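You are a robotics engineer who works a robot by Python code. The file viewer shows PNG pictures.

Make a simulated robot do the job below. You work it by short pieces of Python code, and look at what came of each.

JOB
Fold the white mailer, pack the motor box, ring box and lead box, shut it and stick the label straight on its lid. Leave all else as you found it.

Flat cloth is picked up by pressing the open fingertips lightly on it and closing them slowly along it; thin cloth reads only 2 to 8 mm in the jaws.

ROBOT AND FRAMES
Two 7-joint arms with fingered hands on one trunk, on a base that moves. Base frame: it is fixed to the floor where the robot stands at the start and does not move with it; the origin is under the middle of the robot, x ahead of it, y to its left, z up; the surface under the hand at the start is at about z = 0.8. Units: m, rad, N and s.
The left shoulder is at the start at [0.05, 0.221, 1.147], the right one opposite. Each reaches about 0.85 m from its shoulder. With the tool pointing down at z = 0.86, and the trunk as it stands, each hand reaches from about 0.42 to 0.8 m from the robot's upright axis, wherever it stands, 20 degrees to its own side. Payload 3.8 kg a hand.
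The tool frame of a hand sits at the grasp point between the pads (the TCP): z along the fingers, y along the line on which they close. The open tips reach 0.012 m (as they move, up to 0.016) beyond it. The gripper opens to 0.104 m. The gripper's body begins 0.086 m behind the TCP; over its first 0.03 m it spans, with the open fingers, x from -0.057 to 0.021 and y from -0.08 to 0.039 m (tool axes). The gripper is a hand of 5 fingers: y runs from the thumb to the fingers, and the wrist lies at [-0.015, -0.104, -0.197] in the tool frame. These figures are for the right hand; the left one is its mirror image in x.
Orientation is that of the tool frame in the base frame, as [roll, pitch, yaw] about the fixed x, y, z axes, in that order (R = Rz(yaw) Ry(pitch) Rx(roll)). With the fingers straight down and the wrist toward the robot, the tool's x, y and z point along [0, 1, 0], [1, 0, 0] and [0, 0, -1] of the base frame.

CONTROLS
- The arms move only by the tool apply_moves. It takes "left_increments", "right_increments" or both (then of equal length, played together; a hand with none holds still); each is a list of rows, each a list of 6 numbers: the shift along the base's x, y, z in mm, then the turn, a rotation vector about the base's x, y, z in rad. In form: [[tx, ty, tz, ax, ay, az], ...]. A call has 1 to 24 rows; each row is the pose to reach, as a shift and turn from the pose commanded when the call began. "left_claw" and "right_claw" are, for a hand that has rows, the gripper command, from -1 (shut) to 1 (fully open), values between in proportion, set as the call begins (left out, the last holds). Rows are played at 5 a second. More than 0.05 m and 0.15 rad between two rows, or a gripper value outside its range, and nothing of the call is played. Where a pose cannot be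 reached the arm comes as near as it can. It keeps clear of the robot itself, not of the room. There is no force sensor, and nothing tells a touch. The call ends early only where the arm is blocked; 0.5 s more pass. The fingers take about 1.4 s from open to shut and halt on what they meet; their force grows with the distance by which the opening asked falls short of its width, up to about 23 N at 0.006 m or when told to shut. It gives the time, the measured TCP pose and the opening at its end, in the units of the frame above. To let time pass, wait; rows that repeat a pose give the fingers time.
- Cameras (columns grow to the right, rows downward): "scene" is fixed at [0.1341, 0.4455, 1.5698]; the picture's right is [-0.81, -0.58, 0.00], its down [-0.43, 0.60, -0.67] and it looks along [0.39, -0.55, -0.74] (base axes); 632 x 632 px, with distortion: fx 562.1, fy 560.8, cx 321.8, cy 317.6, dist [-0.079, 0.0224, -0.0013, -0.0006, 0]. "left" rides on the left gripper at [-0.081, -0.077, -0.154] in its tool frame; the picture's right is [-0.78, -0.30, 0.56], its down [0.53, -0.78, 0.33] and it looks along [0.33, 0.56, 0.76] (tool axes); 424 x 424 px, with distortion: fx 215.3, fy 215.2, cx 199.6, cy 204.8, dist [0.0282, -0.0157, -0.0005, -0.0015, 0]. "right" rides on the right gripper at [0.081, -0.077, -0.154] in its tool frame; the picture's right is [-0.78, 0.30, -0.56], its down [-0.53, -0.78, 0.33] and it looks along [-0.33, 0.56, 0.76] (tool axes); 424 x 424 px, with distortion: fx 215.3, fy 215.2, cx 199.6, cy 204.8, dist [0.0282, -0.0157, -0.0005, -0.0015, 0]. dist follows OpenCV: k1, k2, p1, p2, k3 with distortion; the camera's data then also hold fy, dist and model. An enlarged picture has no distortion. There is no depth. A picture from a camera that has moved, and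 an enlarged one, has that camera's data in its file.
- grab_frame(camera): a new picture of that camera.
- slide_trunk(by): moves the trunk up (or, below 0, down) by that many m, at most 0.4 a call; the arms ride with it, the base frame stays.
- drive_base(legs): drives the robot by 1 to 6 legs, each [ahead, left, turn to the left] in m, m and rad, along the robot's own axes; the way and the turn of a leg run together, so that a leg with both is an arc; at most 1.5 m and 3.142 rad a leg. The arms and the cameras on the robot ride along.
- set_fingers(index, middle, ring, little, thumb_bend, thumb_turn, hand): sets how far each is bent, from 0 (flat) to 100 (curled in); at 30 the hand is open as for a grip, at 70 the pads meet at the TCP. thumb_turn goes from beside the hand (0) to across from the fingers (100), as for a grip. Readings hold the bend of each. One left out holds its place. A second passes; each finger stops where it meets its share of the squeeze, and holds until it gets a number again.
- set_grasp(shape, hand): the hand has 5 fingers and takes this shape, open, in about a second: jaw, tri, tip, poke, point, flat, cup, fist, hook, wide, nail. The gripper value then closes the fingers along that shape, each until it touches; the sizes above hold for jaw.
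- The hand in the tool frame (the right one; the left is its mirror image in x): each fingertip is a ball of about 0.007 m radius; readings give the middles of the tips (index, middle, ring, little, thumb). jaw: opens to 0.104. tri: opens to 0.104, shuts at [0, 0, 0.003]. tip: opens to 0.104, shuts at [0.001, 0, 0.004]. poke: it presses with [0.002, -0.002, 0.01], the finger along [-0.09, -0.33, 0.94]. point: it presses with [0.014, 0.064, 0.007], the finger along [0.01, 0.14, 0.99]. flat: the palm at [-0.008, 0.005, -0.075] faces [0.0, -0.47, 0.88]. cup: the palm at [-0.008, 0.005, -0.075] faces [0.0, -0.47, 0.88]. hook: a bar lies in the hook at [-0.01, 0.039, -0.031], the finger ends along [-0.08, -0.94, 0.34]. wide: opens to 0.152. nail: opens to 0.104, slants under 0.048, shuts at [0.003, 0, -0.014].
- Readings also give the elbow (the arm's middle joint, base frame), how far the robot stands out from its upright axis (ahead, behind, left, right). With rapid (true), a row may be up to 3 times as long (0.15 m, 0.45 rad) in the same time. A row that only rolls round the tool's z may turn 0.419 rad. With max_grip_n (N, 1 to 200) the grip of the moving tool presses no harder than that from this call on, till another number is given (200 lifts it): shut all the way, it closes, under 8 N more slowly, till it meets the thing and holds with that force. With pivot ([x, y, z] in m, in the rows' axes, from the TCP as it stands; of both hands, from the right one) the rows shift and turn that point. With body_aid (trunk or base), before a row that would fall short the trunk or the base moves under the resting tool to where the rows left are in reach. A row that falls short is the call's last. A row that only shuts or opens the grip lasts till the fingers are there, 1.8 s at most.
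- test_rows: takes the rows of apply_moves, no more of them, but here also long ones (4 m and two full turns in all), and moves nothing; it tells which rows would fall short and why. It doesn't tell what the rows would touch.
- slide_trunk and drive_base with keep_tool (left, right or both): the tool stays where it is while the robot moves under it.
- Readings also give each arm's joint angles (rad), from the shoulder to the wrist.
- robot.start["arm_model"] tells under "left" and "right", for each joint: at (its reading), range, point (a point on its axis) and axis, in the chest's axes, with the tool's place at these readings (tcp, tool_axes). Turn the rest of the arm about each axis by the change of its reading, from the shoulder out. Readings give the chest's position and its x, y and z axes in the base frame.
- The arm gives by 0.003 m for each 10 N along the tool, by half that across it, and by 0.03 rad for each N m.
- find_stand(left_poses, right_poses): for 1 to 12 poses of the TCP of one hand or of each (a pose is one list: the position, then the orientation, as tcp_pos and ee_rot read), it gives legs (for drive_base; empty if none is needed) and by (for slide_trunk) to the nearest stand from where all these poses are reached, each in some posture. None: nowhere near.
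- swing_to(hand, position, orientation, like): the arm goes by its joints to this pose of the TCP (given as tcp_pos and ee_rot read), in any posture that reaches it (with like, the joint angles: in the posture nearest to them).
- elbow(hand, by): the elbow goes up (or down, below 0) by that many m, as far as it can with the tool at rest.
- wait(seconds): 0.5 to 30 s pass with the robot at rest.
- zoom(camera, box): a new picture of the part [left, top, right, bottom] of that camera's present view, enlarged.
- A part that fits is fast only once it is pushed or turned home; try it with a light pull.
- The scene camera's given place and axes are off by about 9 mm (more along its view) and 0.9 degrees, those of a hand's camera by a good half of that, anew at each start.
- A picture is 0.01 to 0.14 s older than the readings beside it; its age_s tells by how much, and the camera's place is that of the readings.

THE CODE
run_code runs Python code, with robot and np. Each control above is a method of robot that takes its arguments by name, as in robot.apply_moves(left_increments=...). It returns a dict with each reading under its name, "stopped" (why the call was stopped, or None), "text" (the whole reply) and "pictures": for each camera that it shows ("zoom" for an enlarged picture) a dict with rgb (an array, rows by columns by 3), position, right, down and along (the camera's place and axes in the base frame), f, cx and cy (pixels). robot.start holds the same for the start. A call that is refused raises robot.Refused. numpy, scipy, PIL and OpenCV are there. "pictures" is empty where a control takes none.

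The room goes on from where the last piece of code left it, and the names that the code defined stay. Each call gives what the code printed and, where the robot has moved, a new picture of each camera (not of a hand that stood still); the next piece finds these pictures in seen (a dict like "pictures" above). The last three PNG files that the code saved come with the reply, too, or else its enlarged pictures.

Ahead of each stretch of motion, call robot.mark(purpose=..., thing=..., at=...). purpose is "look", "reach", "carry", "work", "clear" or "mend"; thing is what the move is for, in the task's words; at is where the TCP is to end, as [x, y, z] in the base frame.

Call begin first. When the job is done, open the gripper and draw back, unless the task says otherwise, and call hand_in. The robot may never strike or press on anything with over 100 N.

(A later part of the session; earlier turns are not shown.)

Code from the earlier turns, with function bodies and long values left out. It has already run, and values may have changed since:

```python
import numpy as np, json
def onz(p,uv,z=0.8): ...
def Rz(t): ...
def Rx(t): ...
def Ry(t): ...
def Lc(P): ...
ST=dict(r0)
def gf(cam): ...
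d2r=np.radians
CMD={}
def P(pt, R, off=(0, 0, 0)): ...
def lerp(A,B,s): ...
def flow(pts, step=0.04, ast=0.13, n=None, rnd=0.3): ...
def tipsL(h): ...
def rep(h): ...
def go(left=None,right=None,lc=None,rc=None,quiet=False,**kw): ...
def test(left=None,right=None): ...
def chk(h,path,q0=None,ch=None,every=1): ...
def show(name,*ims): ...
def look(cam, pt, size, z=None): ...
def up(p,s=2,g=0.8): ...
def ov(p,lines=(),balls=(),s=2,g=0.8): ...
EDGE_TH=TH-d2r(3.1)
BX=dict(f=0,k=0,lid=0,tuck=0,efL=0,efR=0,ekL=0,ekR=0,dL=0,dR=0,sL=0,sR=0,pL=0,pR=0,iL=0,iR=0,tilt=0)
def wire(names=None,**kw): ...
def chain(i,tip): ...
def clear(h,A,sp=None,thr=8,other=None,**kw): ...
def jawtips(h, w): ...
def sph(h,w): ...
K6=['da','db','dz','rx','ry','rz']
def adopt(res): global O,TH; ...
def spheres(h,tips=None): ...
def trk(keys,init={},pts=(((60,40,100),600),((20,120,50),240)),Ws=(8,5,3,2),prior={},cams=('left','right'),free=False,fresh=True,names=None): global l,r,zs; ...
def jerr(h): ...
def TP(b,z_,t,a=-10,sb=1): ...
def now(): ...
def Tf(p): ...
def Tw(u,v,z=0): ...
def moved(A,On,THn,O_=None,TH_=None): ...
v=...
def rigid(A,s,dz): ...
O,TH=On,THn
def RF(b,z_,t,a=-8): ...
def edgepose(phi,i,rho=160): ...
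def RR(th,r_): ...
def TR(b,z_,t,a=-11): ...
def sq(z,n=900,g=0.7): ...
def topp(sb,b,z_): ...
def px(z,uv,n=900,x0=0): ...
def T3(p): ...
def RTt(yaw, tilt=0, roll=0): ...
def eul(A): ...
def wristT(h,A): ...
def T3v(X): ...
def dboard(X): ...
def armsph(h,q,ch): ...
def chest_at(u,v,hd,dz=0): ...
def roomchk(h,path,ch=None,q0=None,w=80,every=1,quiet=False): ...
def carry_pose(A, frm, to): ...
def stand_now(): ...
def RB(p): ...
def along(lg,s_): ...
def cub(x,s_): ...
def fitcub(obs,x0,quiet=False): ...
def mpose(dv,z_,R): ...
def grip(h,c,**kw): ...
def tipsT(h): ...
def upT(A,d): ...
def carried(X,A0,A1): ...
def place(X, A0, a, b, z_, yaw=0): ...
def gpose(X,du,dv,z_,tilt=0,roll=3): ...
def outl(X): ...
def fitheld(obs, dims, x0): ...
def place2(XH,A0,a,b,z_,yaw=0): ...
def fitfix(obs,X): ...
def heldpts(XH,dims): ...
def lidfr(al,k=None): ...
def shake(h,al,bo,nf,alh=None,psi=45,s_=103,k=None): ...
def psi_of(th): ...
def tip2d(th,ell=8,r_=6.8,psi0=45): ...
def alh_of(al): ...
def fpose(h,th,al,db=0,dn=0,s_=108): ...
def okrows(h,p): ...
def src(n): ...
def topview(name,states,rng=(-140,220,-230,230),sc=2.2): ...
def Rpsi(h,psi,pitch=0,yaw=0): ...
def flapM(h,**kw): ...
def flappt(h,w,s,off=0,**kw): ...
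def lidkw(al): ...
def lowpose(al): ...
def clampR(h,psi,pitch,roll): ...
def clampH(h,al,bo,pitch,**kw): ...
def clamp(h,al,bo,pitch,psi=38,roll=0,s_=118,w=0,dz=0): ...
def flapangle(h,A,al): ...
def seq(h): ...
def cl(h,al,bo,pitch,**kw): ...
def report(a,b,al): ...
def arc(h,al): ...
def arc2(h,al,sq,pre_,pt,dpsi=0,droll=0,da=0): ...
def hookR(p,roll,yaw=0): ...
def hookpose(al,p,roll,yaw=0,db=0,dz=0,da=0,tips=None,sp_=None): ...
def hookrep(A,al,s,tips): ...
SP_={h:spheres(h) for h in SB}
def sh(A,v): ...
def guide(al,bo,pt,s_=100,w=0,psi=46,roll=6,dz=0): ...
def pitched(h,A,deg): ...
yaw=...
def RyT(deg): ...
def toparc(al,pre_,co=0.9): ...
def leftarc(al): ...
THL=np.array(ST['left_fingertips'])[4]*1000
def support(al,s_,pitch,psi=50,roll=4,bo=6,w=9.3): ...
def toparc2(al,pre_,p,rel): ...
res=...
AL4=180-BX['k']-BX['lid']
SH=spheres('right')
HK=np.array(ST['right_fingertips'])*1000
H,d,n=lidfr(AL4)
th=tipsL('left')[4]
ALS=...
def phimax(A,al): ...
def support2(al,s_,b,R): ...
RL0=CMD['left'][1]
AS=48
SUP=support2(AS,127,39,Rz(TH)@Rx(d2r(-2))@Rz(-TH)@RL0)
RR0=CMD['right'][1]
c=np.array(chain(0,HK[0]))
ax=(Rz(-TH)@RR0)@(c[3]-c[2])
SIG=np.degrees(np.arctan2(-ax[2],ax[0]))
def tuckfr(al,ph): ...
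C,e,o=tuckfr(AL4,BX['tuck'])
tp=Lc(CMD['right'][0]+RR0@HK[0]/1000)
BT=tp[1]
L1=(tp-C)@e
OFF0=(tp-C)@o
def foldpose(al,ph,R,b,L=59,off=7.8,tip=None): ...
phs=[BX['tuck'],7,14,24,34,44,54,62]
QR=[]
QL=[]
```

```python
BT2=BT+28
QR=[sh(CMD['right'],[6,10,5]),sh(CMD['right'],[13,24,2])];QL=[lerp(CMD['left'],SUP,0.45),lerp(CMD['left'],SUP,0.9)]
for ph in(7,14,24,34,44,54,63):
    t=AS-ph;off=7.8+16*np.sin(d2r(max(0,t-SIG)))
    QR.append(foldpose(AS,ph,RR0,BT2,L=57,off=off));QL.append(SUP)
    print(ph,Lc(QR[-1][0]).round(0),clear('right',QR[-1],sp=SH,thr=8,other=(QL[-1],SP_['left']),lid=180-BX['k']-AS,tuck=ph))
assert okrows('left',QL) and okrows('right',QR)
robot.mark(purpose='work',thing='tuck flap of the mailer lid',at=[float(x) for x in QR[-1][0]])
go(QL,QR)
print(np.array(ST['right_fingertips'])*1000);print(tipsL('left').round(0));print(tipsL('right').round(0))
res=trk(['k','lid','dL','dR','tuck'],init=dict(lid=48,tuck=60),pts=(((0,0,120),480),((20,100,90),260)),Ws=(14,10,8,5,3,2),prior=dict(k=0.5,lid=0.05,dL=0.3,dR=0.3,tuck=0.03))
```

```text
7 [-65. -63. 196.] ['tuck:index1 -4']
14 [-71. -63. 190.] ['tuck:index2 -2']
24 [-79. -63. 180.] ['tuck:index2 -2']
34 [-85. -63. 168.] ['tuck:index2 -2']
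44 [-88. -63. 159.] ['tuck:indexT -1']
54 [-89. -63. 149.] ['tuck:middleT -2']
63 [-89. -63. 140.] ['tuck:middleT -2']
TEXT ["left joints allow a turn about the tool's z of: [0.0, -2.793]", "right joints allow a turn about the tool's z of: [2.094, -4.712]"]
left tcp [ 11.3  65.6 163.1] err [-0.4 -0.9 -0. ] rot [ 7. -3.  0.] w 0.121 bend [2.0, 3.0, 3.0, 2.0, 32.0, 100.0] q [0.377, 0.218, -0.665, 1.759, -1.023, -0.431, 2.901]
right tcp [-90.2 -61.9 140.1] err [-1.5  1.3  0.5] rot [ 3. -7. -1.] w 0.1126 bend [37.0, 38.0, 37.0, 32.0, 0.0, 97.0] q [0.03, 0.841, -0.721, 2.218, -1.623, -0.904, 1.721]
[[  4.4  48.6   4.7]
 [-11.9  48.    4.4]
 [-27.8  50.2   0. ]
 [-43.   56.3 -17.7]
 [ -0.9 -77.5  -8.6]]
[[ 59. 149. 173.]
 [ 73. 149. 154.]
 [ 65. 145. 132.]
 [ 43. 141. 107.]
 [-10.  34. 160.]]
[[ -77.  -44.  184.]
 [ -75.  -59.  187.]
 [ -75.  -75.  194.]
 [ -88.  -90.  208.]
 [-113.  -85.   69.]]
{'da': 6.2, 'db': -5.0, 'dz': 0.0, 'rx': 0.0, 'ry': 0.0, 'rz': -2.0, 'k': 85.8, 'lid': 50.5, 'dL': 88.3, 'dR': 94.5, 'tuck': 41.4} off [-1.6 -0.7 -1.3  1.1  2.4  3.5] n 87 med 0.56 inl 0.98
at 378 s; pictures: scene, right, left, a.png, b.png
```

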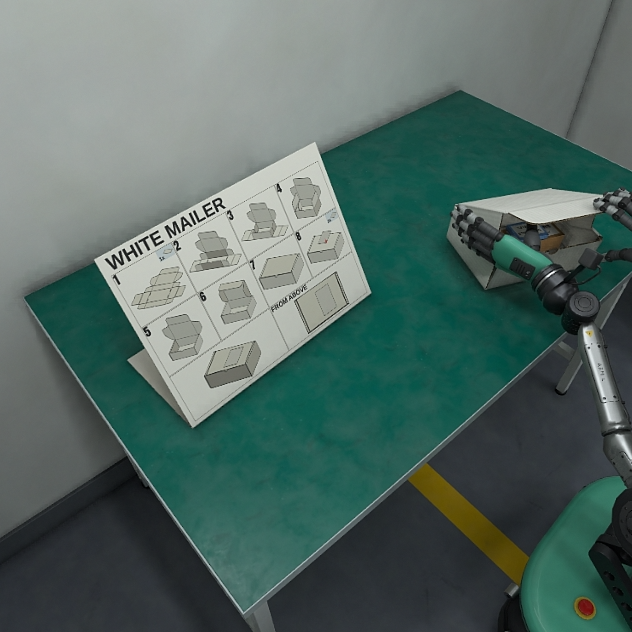

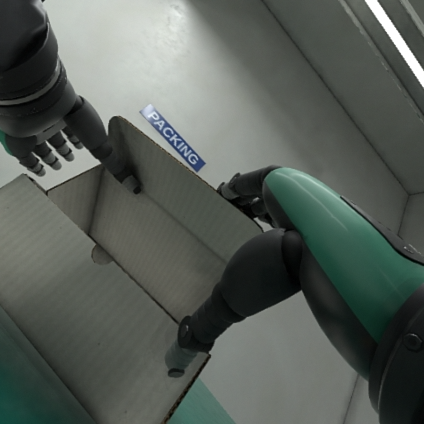

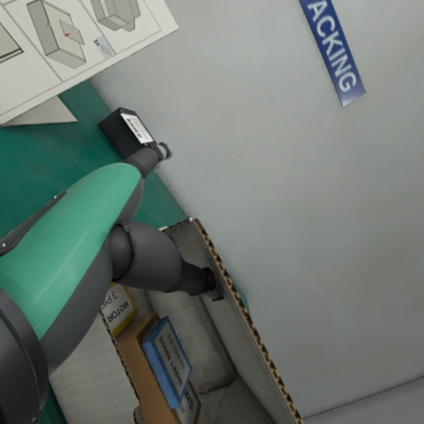

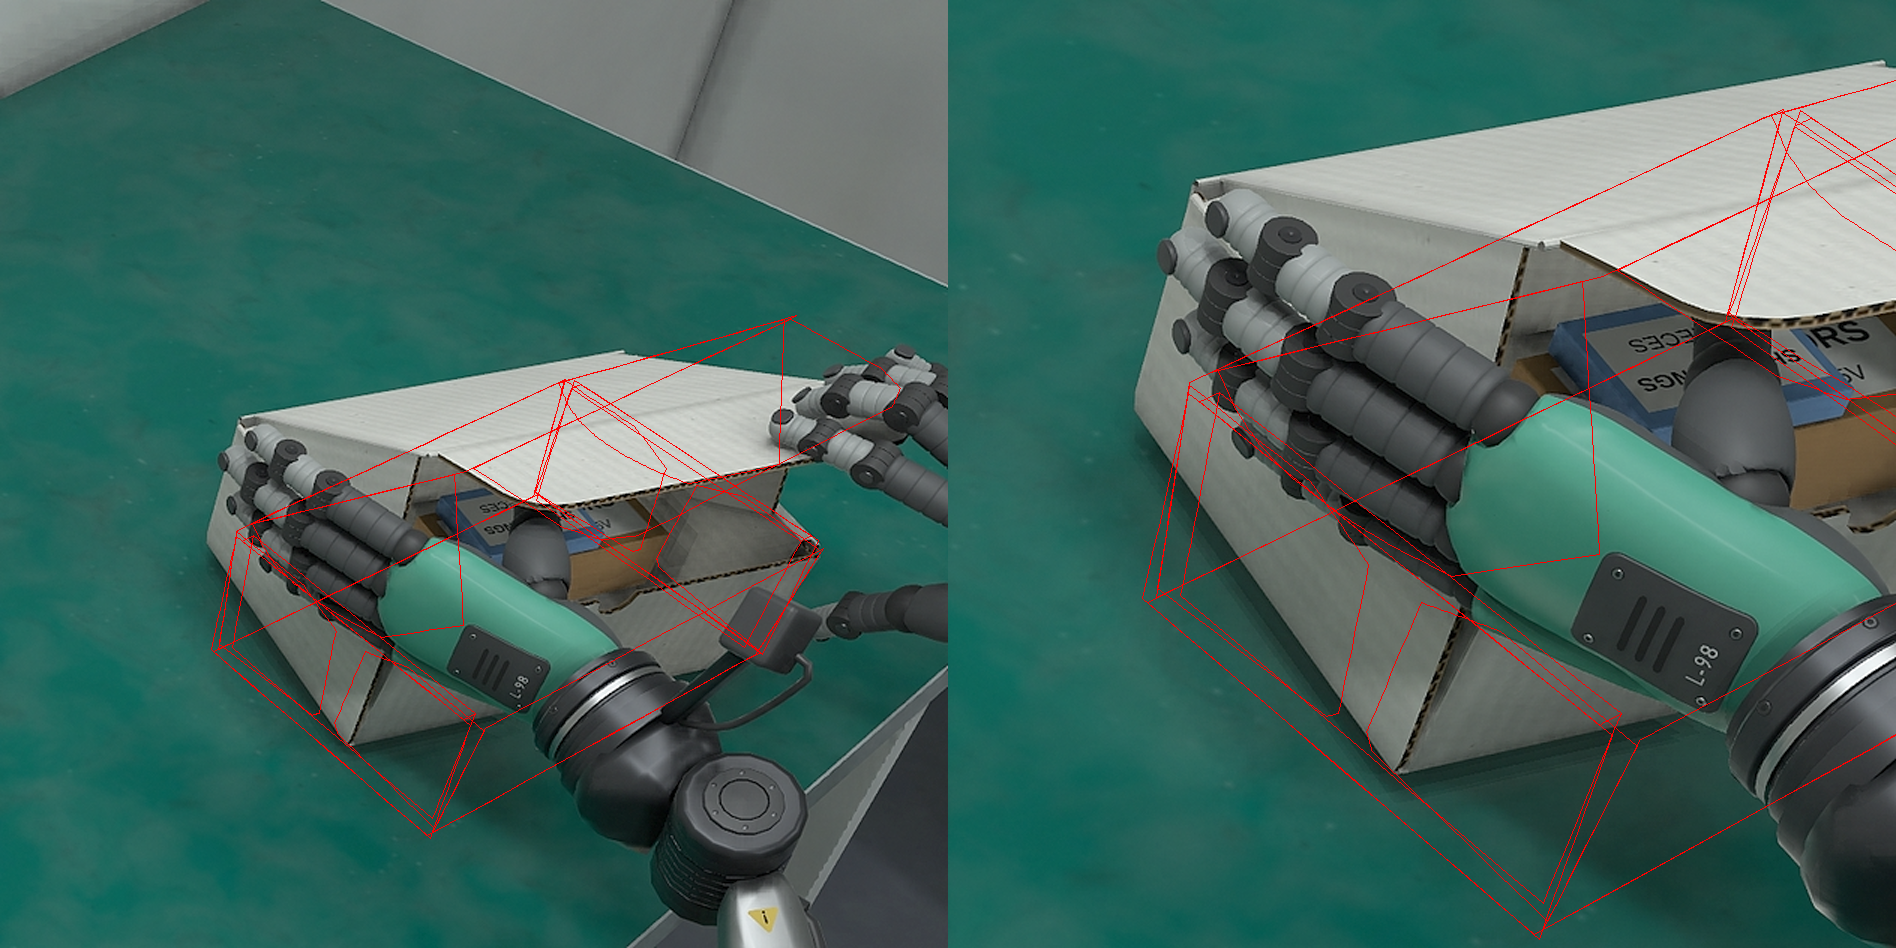

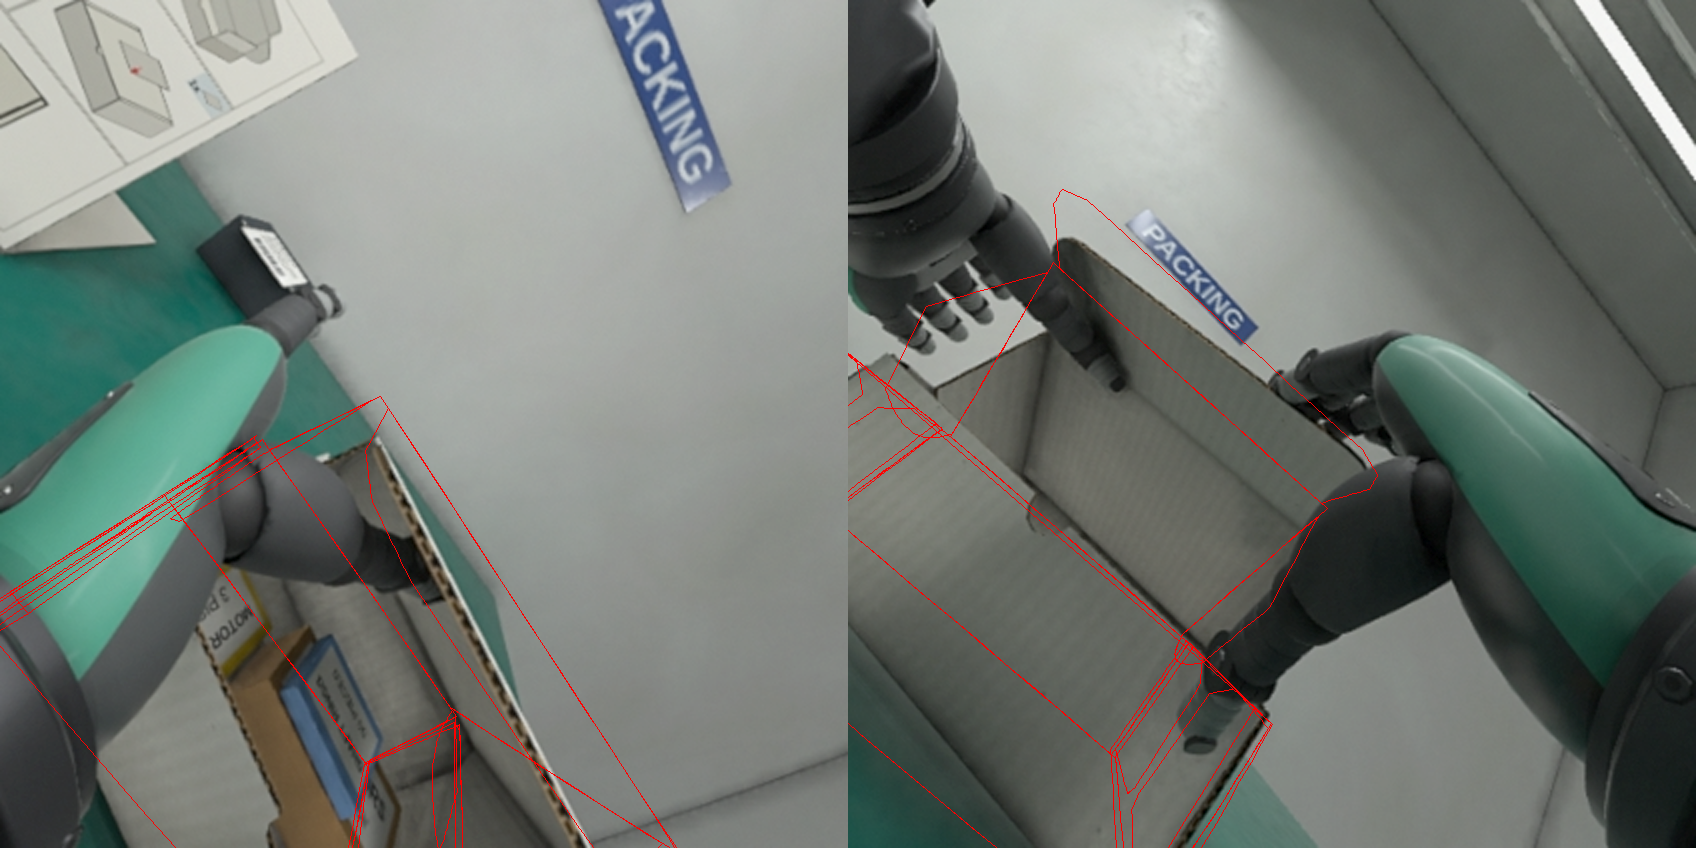

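```python
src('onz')
def pz(p,u,s,z=0): return Lc(onz(p,(np.array(u)+0.5)/s-0.5,O[2]+z/1000))
fl=pz(zs[0],(352,745),1.5);bl=pz(zs[0],(208,540),1.5);print(fl,bl)
v=(bl-fl)[:2];yaw=np.arctan2(v[1],v[0]);cen=(fl+bl)[:2]/2-123.4*np.array([-np.sin(yaw),np.cos(yaw)]);print(np.degrees(yaw),cen,np.linalg.norm(v))
res=trk(['k','lid','dL','dR','tuck'],init=dict(da=cen[0],db=cen[1],rz=np.degrees(yaw),lid=58,tuck=33),Ws=(14,10,8,5,3,2),prior=dict(k=0.5,lid=0.05,dL=0.3,dR=0.3,tuck=0.03),fresh=False)
```

```text
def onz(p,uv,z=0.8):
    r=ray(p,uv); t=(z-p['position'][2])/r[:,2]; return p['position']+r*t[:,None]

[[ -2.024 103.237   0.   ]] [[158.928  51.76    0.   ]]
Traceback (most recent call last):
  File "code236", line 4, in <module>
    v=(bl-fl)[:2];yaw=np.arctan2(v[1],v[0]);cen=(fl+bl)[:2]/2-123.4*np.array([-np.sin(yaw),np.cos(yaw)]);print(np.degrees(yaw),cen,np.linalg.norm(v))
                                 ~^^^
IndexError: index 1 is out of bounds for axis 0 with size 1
at 378 s; pictures: none, as the robot has not moved
```

```python
def pz(p,u,s,z=0): return Lc(onz(p,(np.array(u)+0.5)/s-0.5,O[2]+z/1000))[0]
def guess(fl,bl):
    v=(bl-fl)[:2];yaw=np.arctan2(v[1],v[0]);cen=(fl+bl)[:2]/2-123.4*np.array([-np.sin(yaw),np.cos(yaw)]);print(np.degrees(yaw),cen,np.linalg.norm(v));return dict(da=cen[0],db=cen[1],rz=np.degrees(yaw))
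g_=guess(pz(zs[0],(352,745),1.5),pz(zs[0],(208,540),1.5))
res=trk(['k','lid','dL','dR','tuck'],init=dict(g_,lid=58,tuck=33),Ws=(14,10,8,5,3,2),prior=dict(k=0.5,lid=0.05,dL=0.3,dR=0.3,tuck=0.03,dz=0.3,rx=0.5,ry=0.3),fresh=False,free=True)
```

```text
-17.73562390311918 [ 40.861 -40.036] 168.98363455739545
{'da': 36.1, 'db': -25.3, 'dz': 11.1, 'rx': 1.3, 'ry': -5.3, 'rz': -15.8, 'k': 84.0, 'lid': 57.1, 'dL': 90.3, 'dR': 85.8, 'tuck': 35.8} off [-0.9  1.   1.1  0.4 -1.1  2.8] n 154 med 0.38 inl 0.98
at 378 s; pictures: a.png, b.png
```

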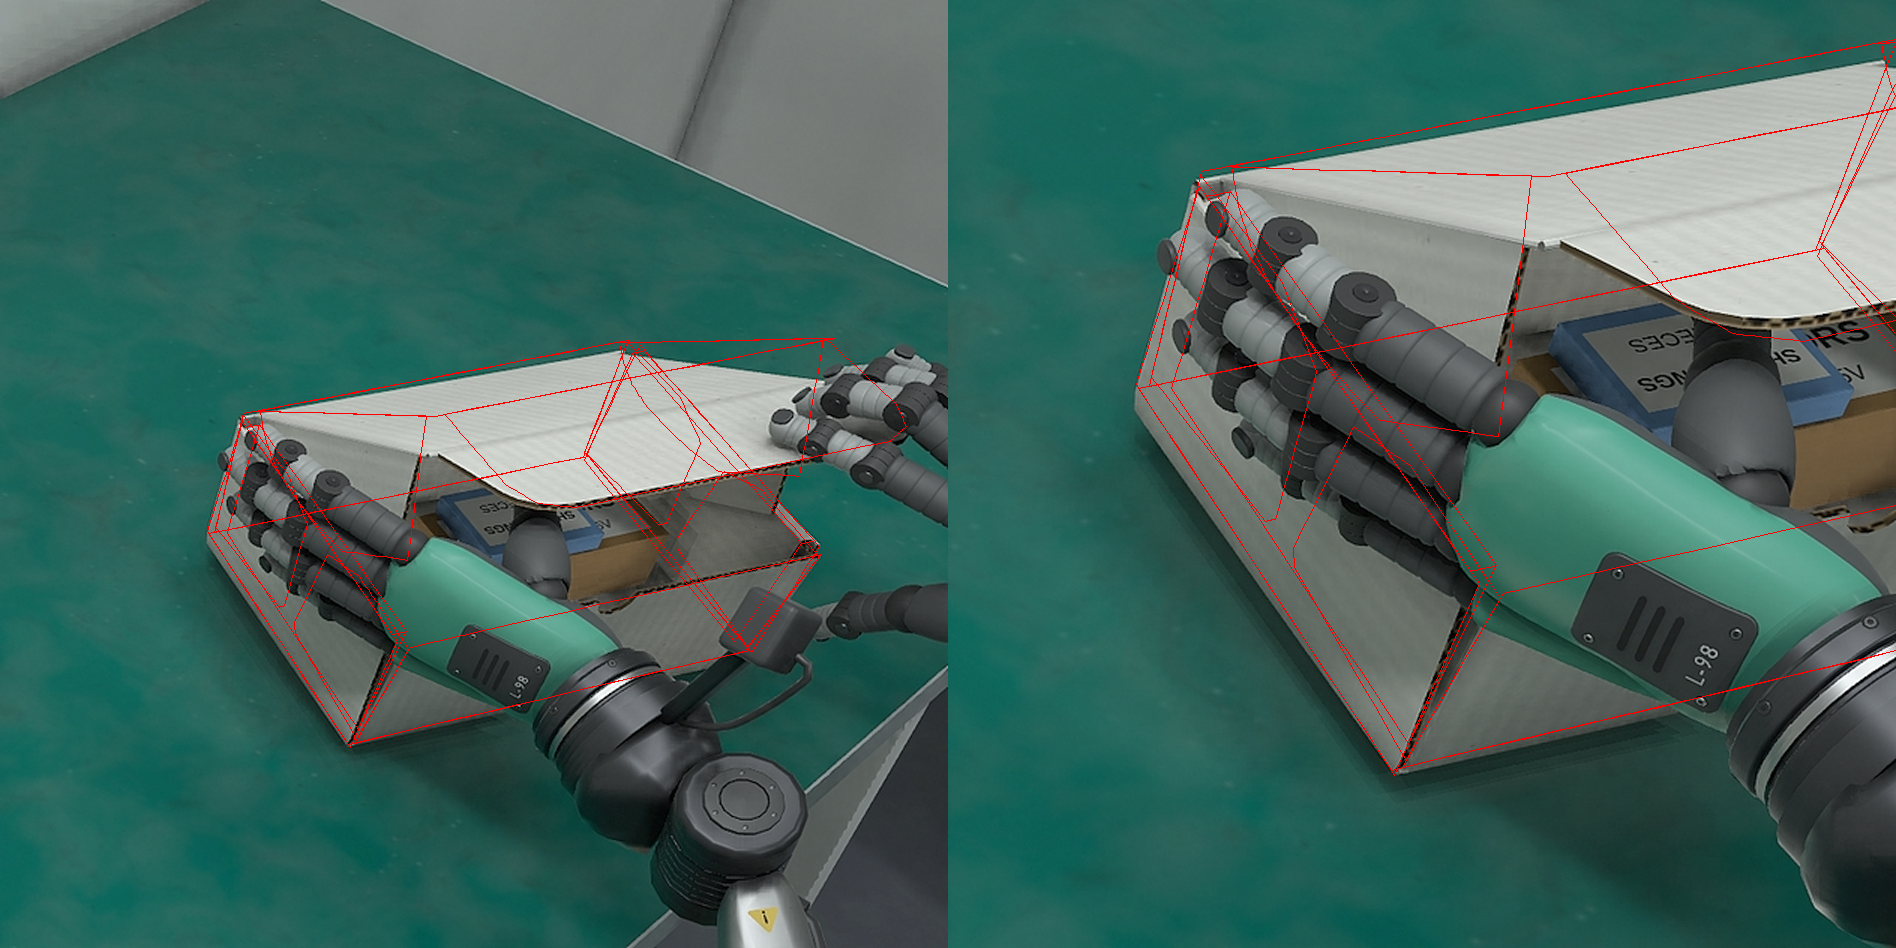

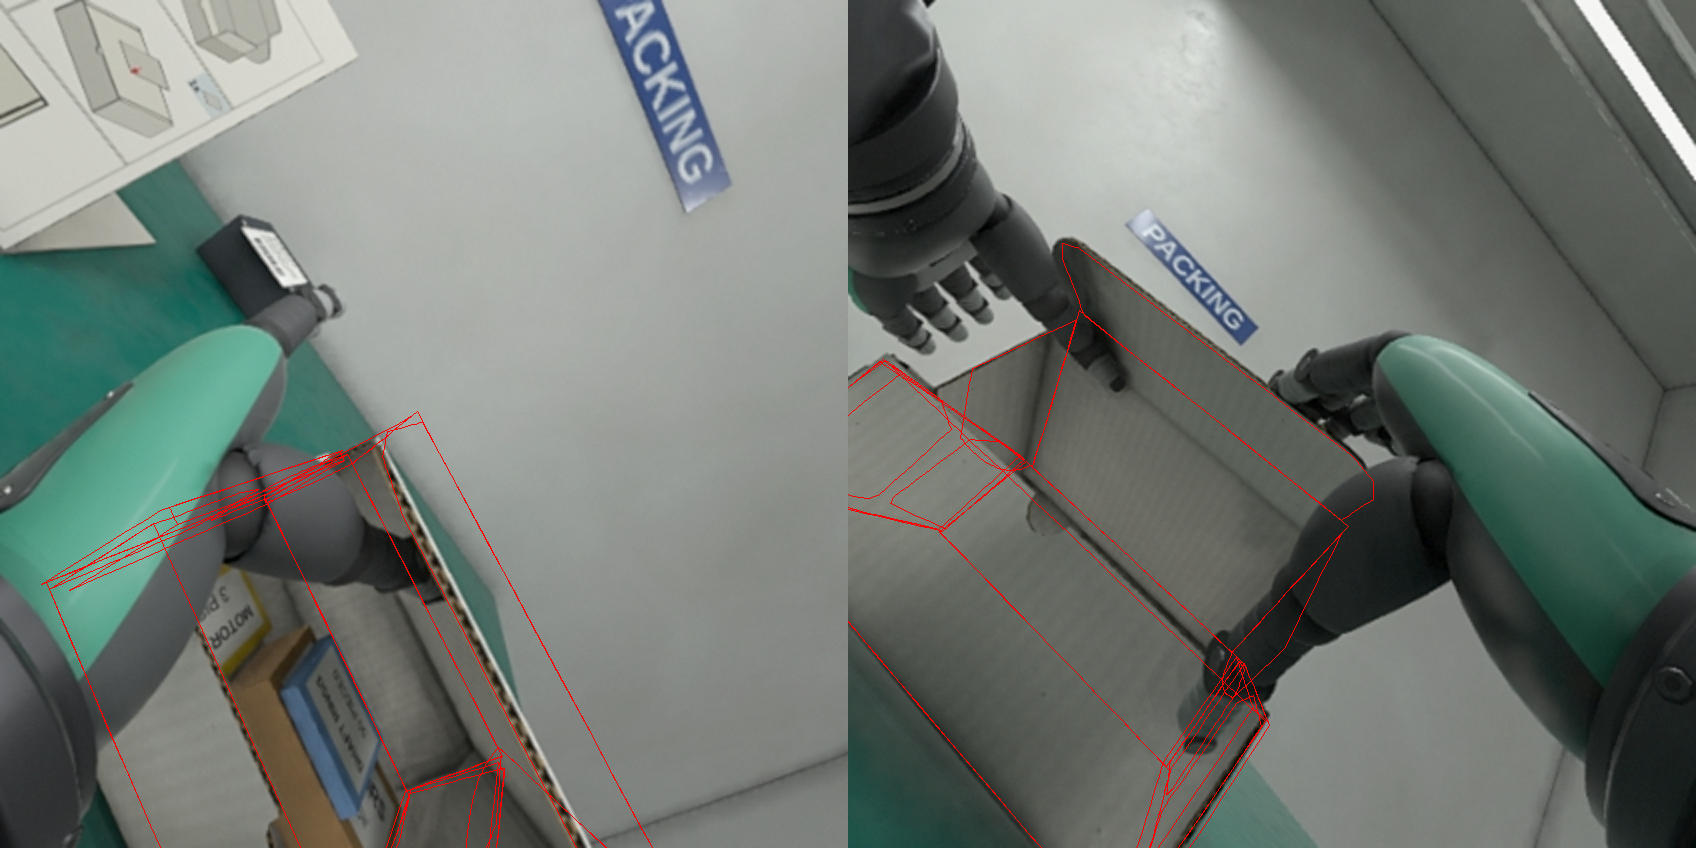

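```python
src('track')
for ini in(dict(da=36,db=-28,dz=6,rx=2.5,ry=0,rz=-17,lid=62,tuck=20),dict(da=36,db=-30,dz=5,rx=2,ry=0,rz=-17,lid=66,tuck=12),dict(da=36,db=-28,dz=6,rx=2.5,ry=-1,rz=-17,lid=64,tuck=16)):
    res=trk(['k','lid','tuck'],init=ini,Ws=(10,8,5,3,2),prior=dict(k=1,lid=0.05,tuck=0.03,dz=0.3,rx=0.5,ry=0.5),fresh=False,free=True)
```

```text
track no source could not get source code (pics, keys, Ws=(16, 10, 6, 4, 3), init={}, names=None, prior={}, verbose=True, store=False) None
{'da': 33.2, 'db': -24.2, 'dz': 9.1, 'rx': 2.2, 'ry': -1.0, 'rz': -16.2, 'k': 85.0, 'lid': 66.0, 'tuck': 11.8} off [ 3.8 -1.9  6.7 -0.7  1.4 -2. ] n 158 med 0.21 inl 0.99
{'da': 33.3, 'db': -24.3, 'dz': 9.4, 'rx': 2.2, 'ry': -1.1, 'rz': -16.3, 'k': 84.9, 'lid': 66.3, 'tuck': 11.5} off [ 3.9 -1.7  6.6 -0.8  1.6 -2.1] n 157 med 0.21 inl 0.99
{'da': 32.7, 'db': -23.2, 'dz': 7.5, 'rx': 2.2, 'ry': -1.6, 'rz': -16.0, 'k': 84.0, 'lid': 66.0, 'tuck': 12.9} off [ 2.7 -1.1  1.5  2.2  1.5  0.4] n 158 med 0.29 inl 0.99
at 378 s; pictures: a.png, b.png
```

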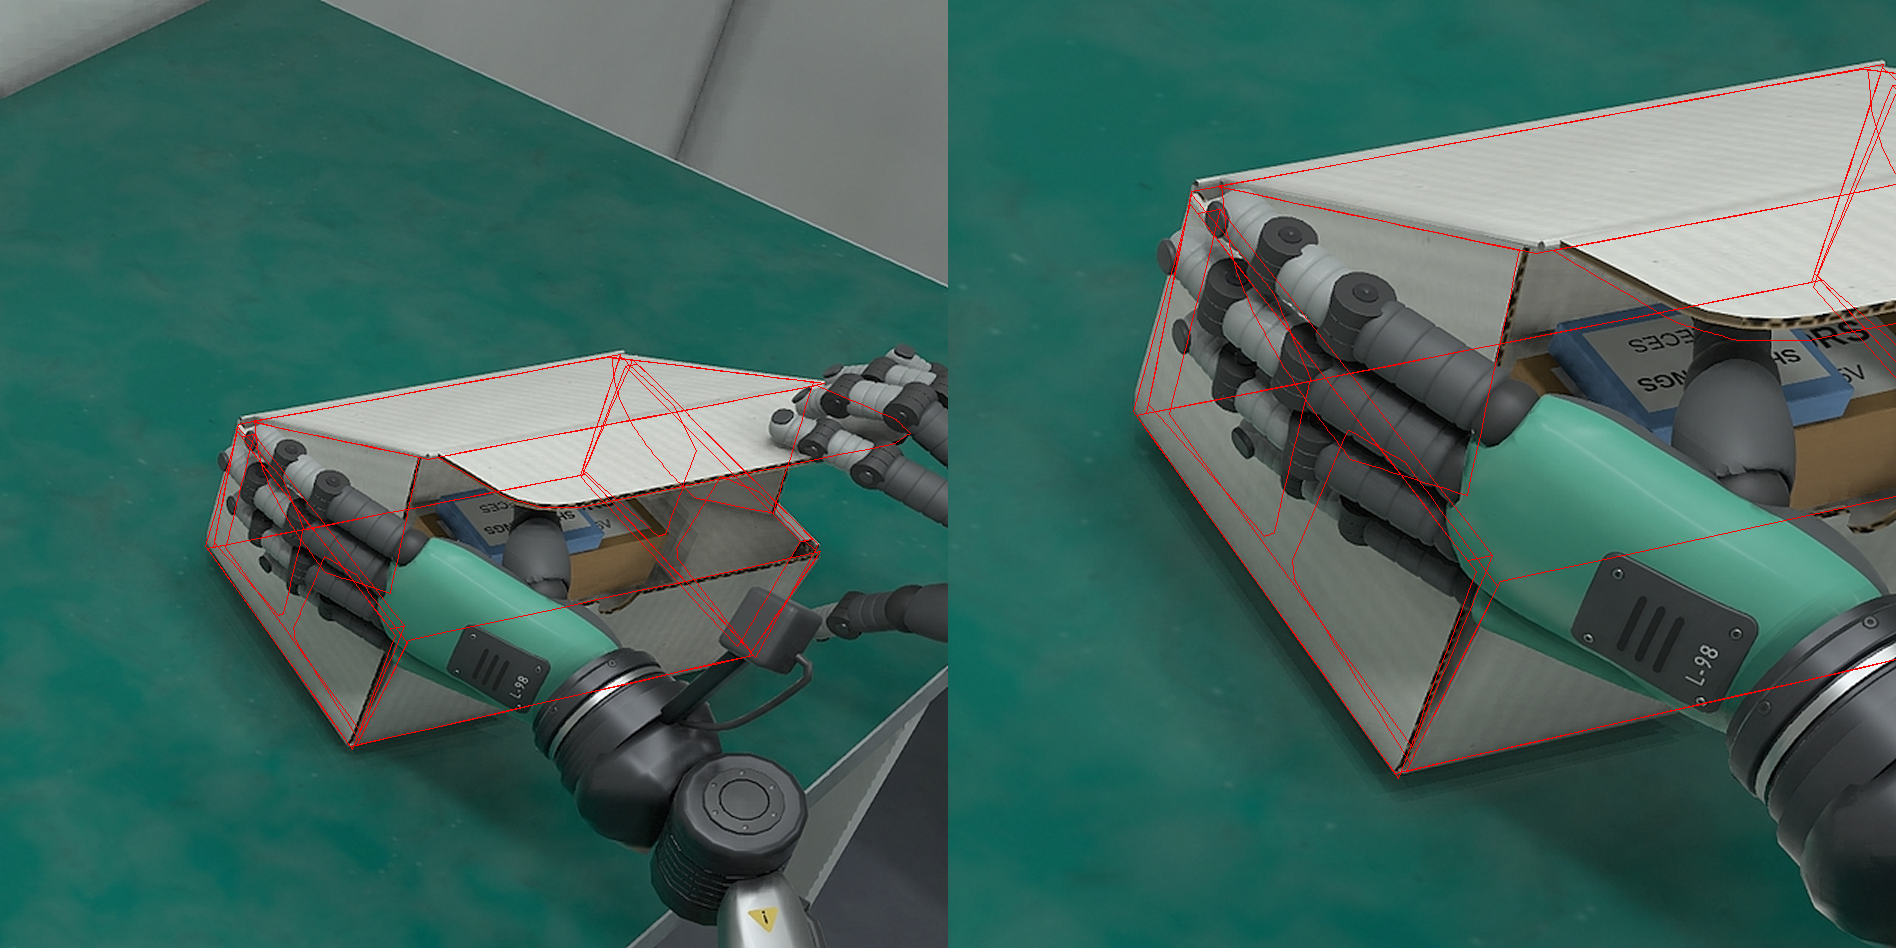

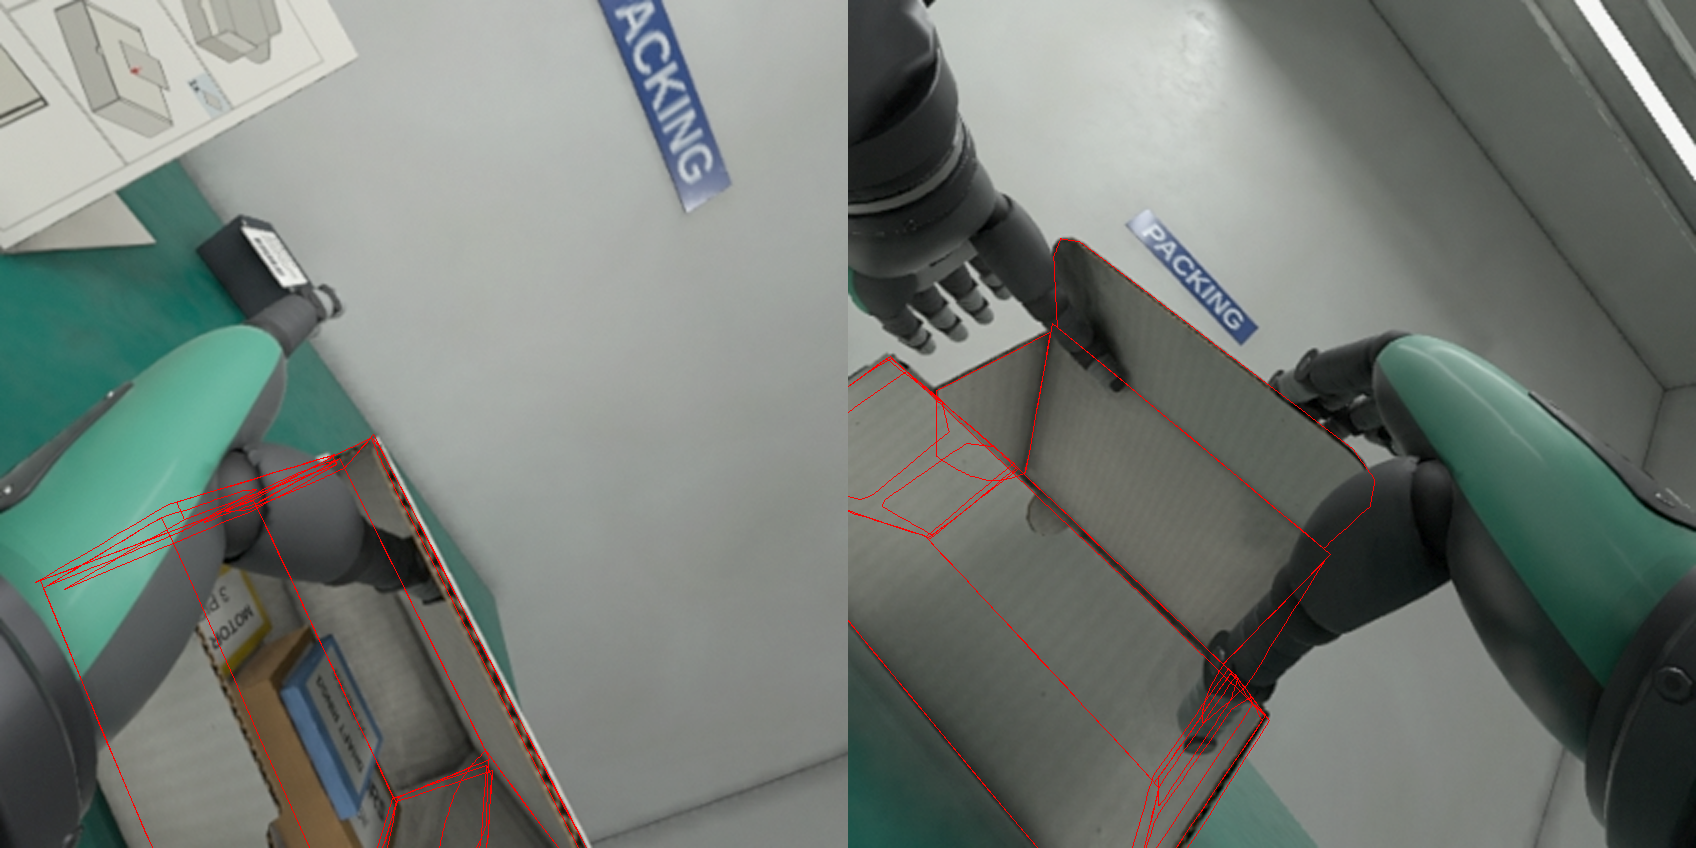

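```python
liftS=dict(res);adopt(dict(res,da=33,db=-24,k=84.6,lid=65.5,tuck=12));print(Tf(O),np.degrees(TH-EDGE_TH))
print(tipsL('left').round(0));print(tipsL('right').round(0))
R0_=np.c_[[0,1,0],[0,0,1],[1,0,0]].astype(float)
def RD(p=90,roll=0,yaw=0): return Rz(TH+d2r(yaw))@Rx(d2r(roll))@Ry(d2r(p))@R0_
def tipsof(h,w): return jawtips(h,w)
TL52=jawtips('left',52);TR90=jawtips('right',90);S52=sph('left',52);S90=sph('right',90);print(TL52.round(0),TR90.round(0))
for p,roll,yaw in((85,30,22),(80,25,22),(80,35,26),(75,30,26)):
    R=RD(p,roll,yaw);A=P([96,-94,62],R,TR90[0]);X=Lc(TR90/1000@R.T+A[0])
    print(p,roll,yaw,X.round(0).tolist(),clear('right',A,sp=S90,thr=10,lid=53,tuck=100))
    chk('right',flow([CMD['right'],A],n=8),every=100)
for nm_,A in(('W',P([-130,-66,60],RD(85),TL52[1])),('P0',P([-150,-66,135],RD(90),TL52[1])),('P1',P([-78,-66,92],RD(90),TL52[1])),('E',P([-79,-66,91],RD(37),TL52[4]))):
    print(nm_);chk('left',flow([CMD['left'],A],n=10),every=100)
```

```text
O [ 0.331 -0.491  0.799] TH -34.31 edge a -190.6
[190.648  15.705] -22.100000000000005
[[-22. 174. 173.]
 [ -9. 177. 154.]
 [-16. 172. 132.]
 [-35. 161. 107.]
 [-58.  43. 160.]]
[[-100.  -49.  184.]
 [ -94.  -64.  187.]
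 [ -90.  -79.  194.]
 [ -99.  -97.  208.]
 [-124.  -99.   69.]]
[[ -6.  33.   8.]
 [ 11.  33.   8.]
 [ 28.  34.   4.]
 [ 42.  34. -12.]
 [ -0. -34.   6.]] [[  6.  52.   5.]
 [-11.  52.   6.]
 [-28.  53.   2.]
 [-43.  51. -17.]
 [  0. -53.   4.]]
85 30 22 [[96.0, -94.0, 62.0], [101.0, -107.0, 53.0], [108.0, -122.0, 48.0], [113.0, -144.0, 56.0], [-1.0, -134.0, 52.0]] ['k:index1 -0', 'lid:index1 -1', 'efR:thumbT 8', 'ekR:index1 7', 'dR:index1 3', 'sR:thumbT 3']
0 [ 0.03  0.89 -0.65  2.26 -1.34 -0.84  1.68] e0.0 elb [-357. -518.  150.] wr [-271. -203.  114.]
7 [ 0.78  1.1  -0.79  1.7   1.17 -0.66  0.73] e0.1 elb [-247. -503.  238.] wr [ -23. -263.  214.]
80 25 22 [[96.0, -94.0, 62.0], [102.0, -108.0, 54.0], [108.0, -124.0, 51.0], [111.0, -145.0, 60.0], [-1.0, -131.0, 44.0]] ['k:index1 -2', 'lid:index1 -3', 'efR:thumbT 5', 'ekR:thumbT 6', 'dR:index1 1', 'sR:thumbT -1', 'pR:index1 9', 'iR:thumbT 7']
0 [ 0.03  0.88 -0.65  2.25 -1.36 -0.84  1.68] e0.0 elb [-359. -517.  147.] wr [-272. -201.  111.]
7 [ 0.73  1.09 -0.78  1.78  0.89 -0.66  0.92] e0.1 elb [-252. -505.  233.] wr [ -45. -250.  209.]
80 35 26 [[96.0, -94.0, 62.0], [102.0, -106.0, 52.0], [109.0, -120.0, 45.0], [114.0, -143.0, 51.0], [1.0, -135.0, 45.0]] ['k:index1 -1', 'lid:index1 -1', 'efR:thumbT 9', 'ekR:index1 4', 'dR:index1 2', 'sR:thumbT 3', 'pR:index1 9', 'iR:index1 10']
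0 [ 0.03  0.9  -0.65  2.25 -1.37 -0.83  1.72] e0.0 elb [-357. -519.  151.] wr [-270. -205.  111.]
7 [ 0.84  1.16 -0.95  1.68  1.35 -0.43  0.63] e0.2 elb [-249. -513.  253.] wr [ -23. -281.  191.]
75 30 26 [[96.0, -94.0, 62.0], [102.0, -107.0, 53.0], [110.0, -122.0, 48.0], [113.0, -144.0, 55.0], [1.0, -132.0, 37.0]] ['k:index1 -4', 'lid:index1 -4', 'efR:thumbT 6', 'ekR:index1 3', 'dR:index1 -0', 'sR:thumbT -0', 'pR:index1 7', 'iR:index1 7']
0 [ 0.03  0.89 -0.65  2.24 -1.39 -0.84  1.72] e0.0 elb [-358. -518.  149.] wr [-271. -203.  109.]
7 [ 0.83  1.18 -0.98  1.76  0.93 -0.4   0.98] e0.2 elb [-252. -516.  254.] wr [ -45. -269.  186.]
W
0 [ 0.46  0.37 -0.79  1.83 -0.8  -0.5   2.7 ] e0.1 elb [-585.  200.   89.] wr [-279.   85.  131.]
9 [ 1.33  0.27 -1.54  1.96  0.51 -1.39  1.26] e0.0 elb [-423.  237.  242.] wr [-285.  -62.  253.]
P0
0 [ 0.48  0.4  -0.81  1.86 -0.74 -0.53  2.68] e0.1 elb [-583.  208.   93.] wr [-281.   86.  140.]
9 [ 1.5   0.26 -1.43  2.02  0.81 -1.53  1.24] e0.0 elb [-408.  240.  291.] wr [-287.  -62.  340.]
P1
0 [ 0.49  0.38 -0.81  1.83 -0.76 -0.51  2.69] e0.1 elb [-578.  204.   93.] wr [-274.   86.  136.]
9 [ 1.52  0.16 -1.53  1.71  0.8  -1.32  1.16] e0.0 elb [-392.  216.  292.] wr [-215.  -62.  297.]
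E
0 [ 0.4   0.25 -0.72  1.77 -1.03 -0.47  2.78] e0.0 elb [-580.  165.   76.] wr [-268.   72.  121.]
9 [ 0.8   0.26 -1.29  1.83 -0.73 -0.93  1.36] e0.0 elb [-498.  197.  124.] wr [-284.  -51.  157.]
at 378 s; pictures: none, as the robot has not moved
```

```python
print(BX, O, np.degrees(TH))
for h in ('left','right'):
    rep(h); print(tipsL(h).round(0)); print('cmd', Lc(CMD[h][0]).round(1), (Rz(-TH)@CMD[h][1]).round(2))
l=gf('left');r=gf('right');s=gf('scene');z1=look('scene',[0,20,80],520)
show('a',up(s,1.5),ov(z1,wire(),s=1.5))
show('b',ov(l,wire()),ov(r,wire()))
print(K6)
```

```text
{'f': 84.6, 'k': 84.6, 'lid': 65.5, 'tuck': 12, 'efL': 90, 'efR': 90, 'ekL': 90, 'ekR': 90, 'dL': 89, 'dR': 89.3, 'sL': 89.7, 'sR': 90.2, 'pL': 90, 'pR': 90, 'iL': 90, 'iR': 90, 'tilt': 0, 'da': 0.0, 'db': 0.0, 'dz': 0.0, 'rx': 0.0, 'ry': 0.0, 'rz': 0.0} [ 0.331 -0.491  0.799] -34.313709166498036
left tcp [-45.5  80.2 163.1] err [-0.1 -0.9 -0. ] rot [ 7. -1.  0.] w 0.121 bend [2.0, 3.0, 3.0, 2.0, 32.0, 100.0] q [0.377, 0.218, -0.665, 1.759, -1.023, -0.431, 2.901]
[[-22. 174. 173.]
 [ -9. 177. 154.]
 [-16. 172. 132.]
 [-35. 161. 107.]
 [-58.  43. 160.]]
cmd [-45.4  81.1 163.1] [[ 0.13  0.47  0.88]
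 [-0.04  0.88 -0.46]
 [-0.99  0.02  0.13]]
right tcp [-108.   -70.4  140.1] err [-1.8  0.9  0.5] rot [ 5. -6. -1.] w 0.1126 bend [37.0, 38.0, 37.0, 32.0, 0.0, 97.0] q [0.03, 0.841, -0.721, 2.218, -1.623, -0.904, 1.721]
[[-100.  -49.  184.]
 [ -94.  -64.  187.]
 [ -90.  -79.  194.]
 [ -99.  -97.  208.]
 [-124.  -99.   69.]]
cmd [-106.2  -71.3  139.6] [[-0.44  0.11  0.89]
 [ 0.86  0.32  0.39]
 [-0.24  0.94 -0.24]]
['da', 'db', 'dz', 'rx', 'ry', 'rz']
at 380 s; pictures: a.png, b.png
```

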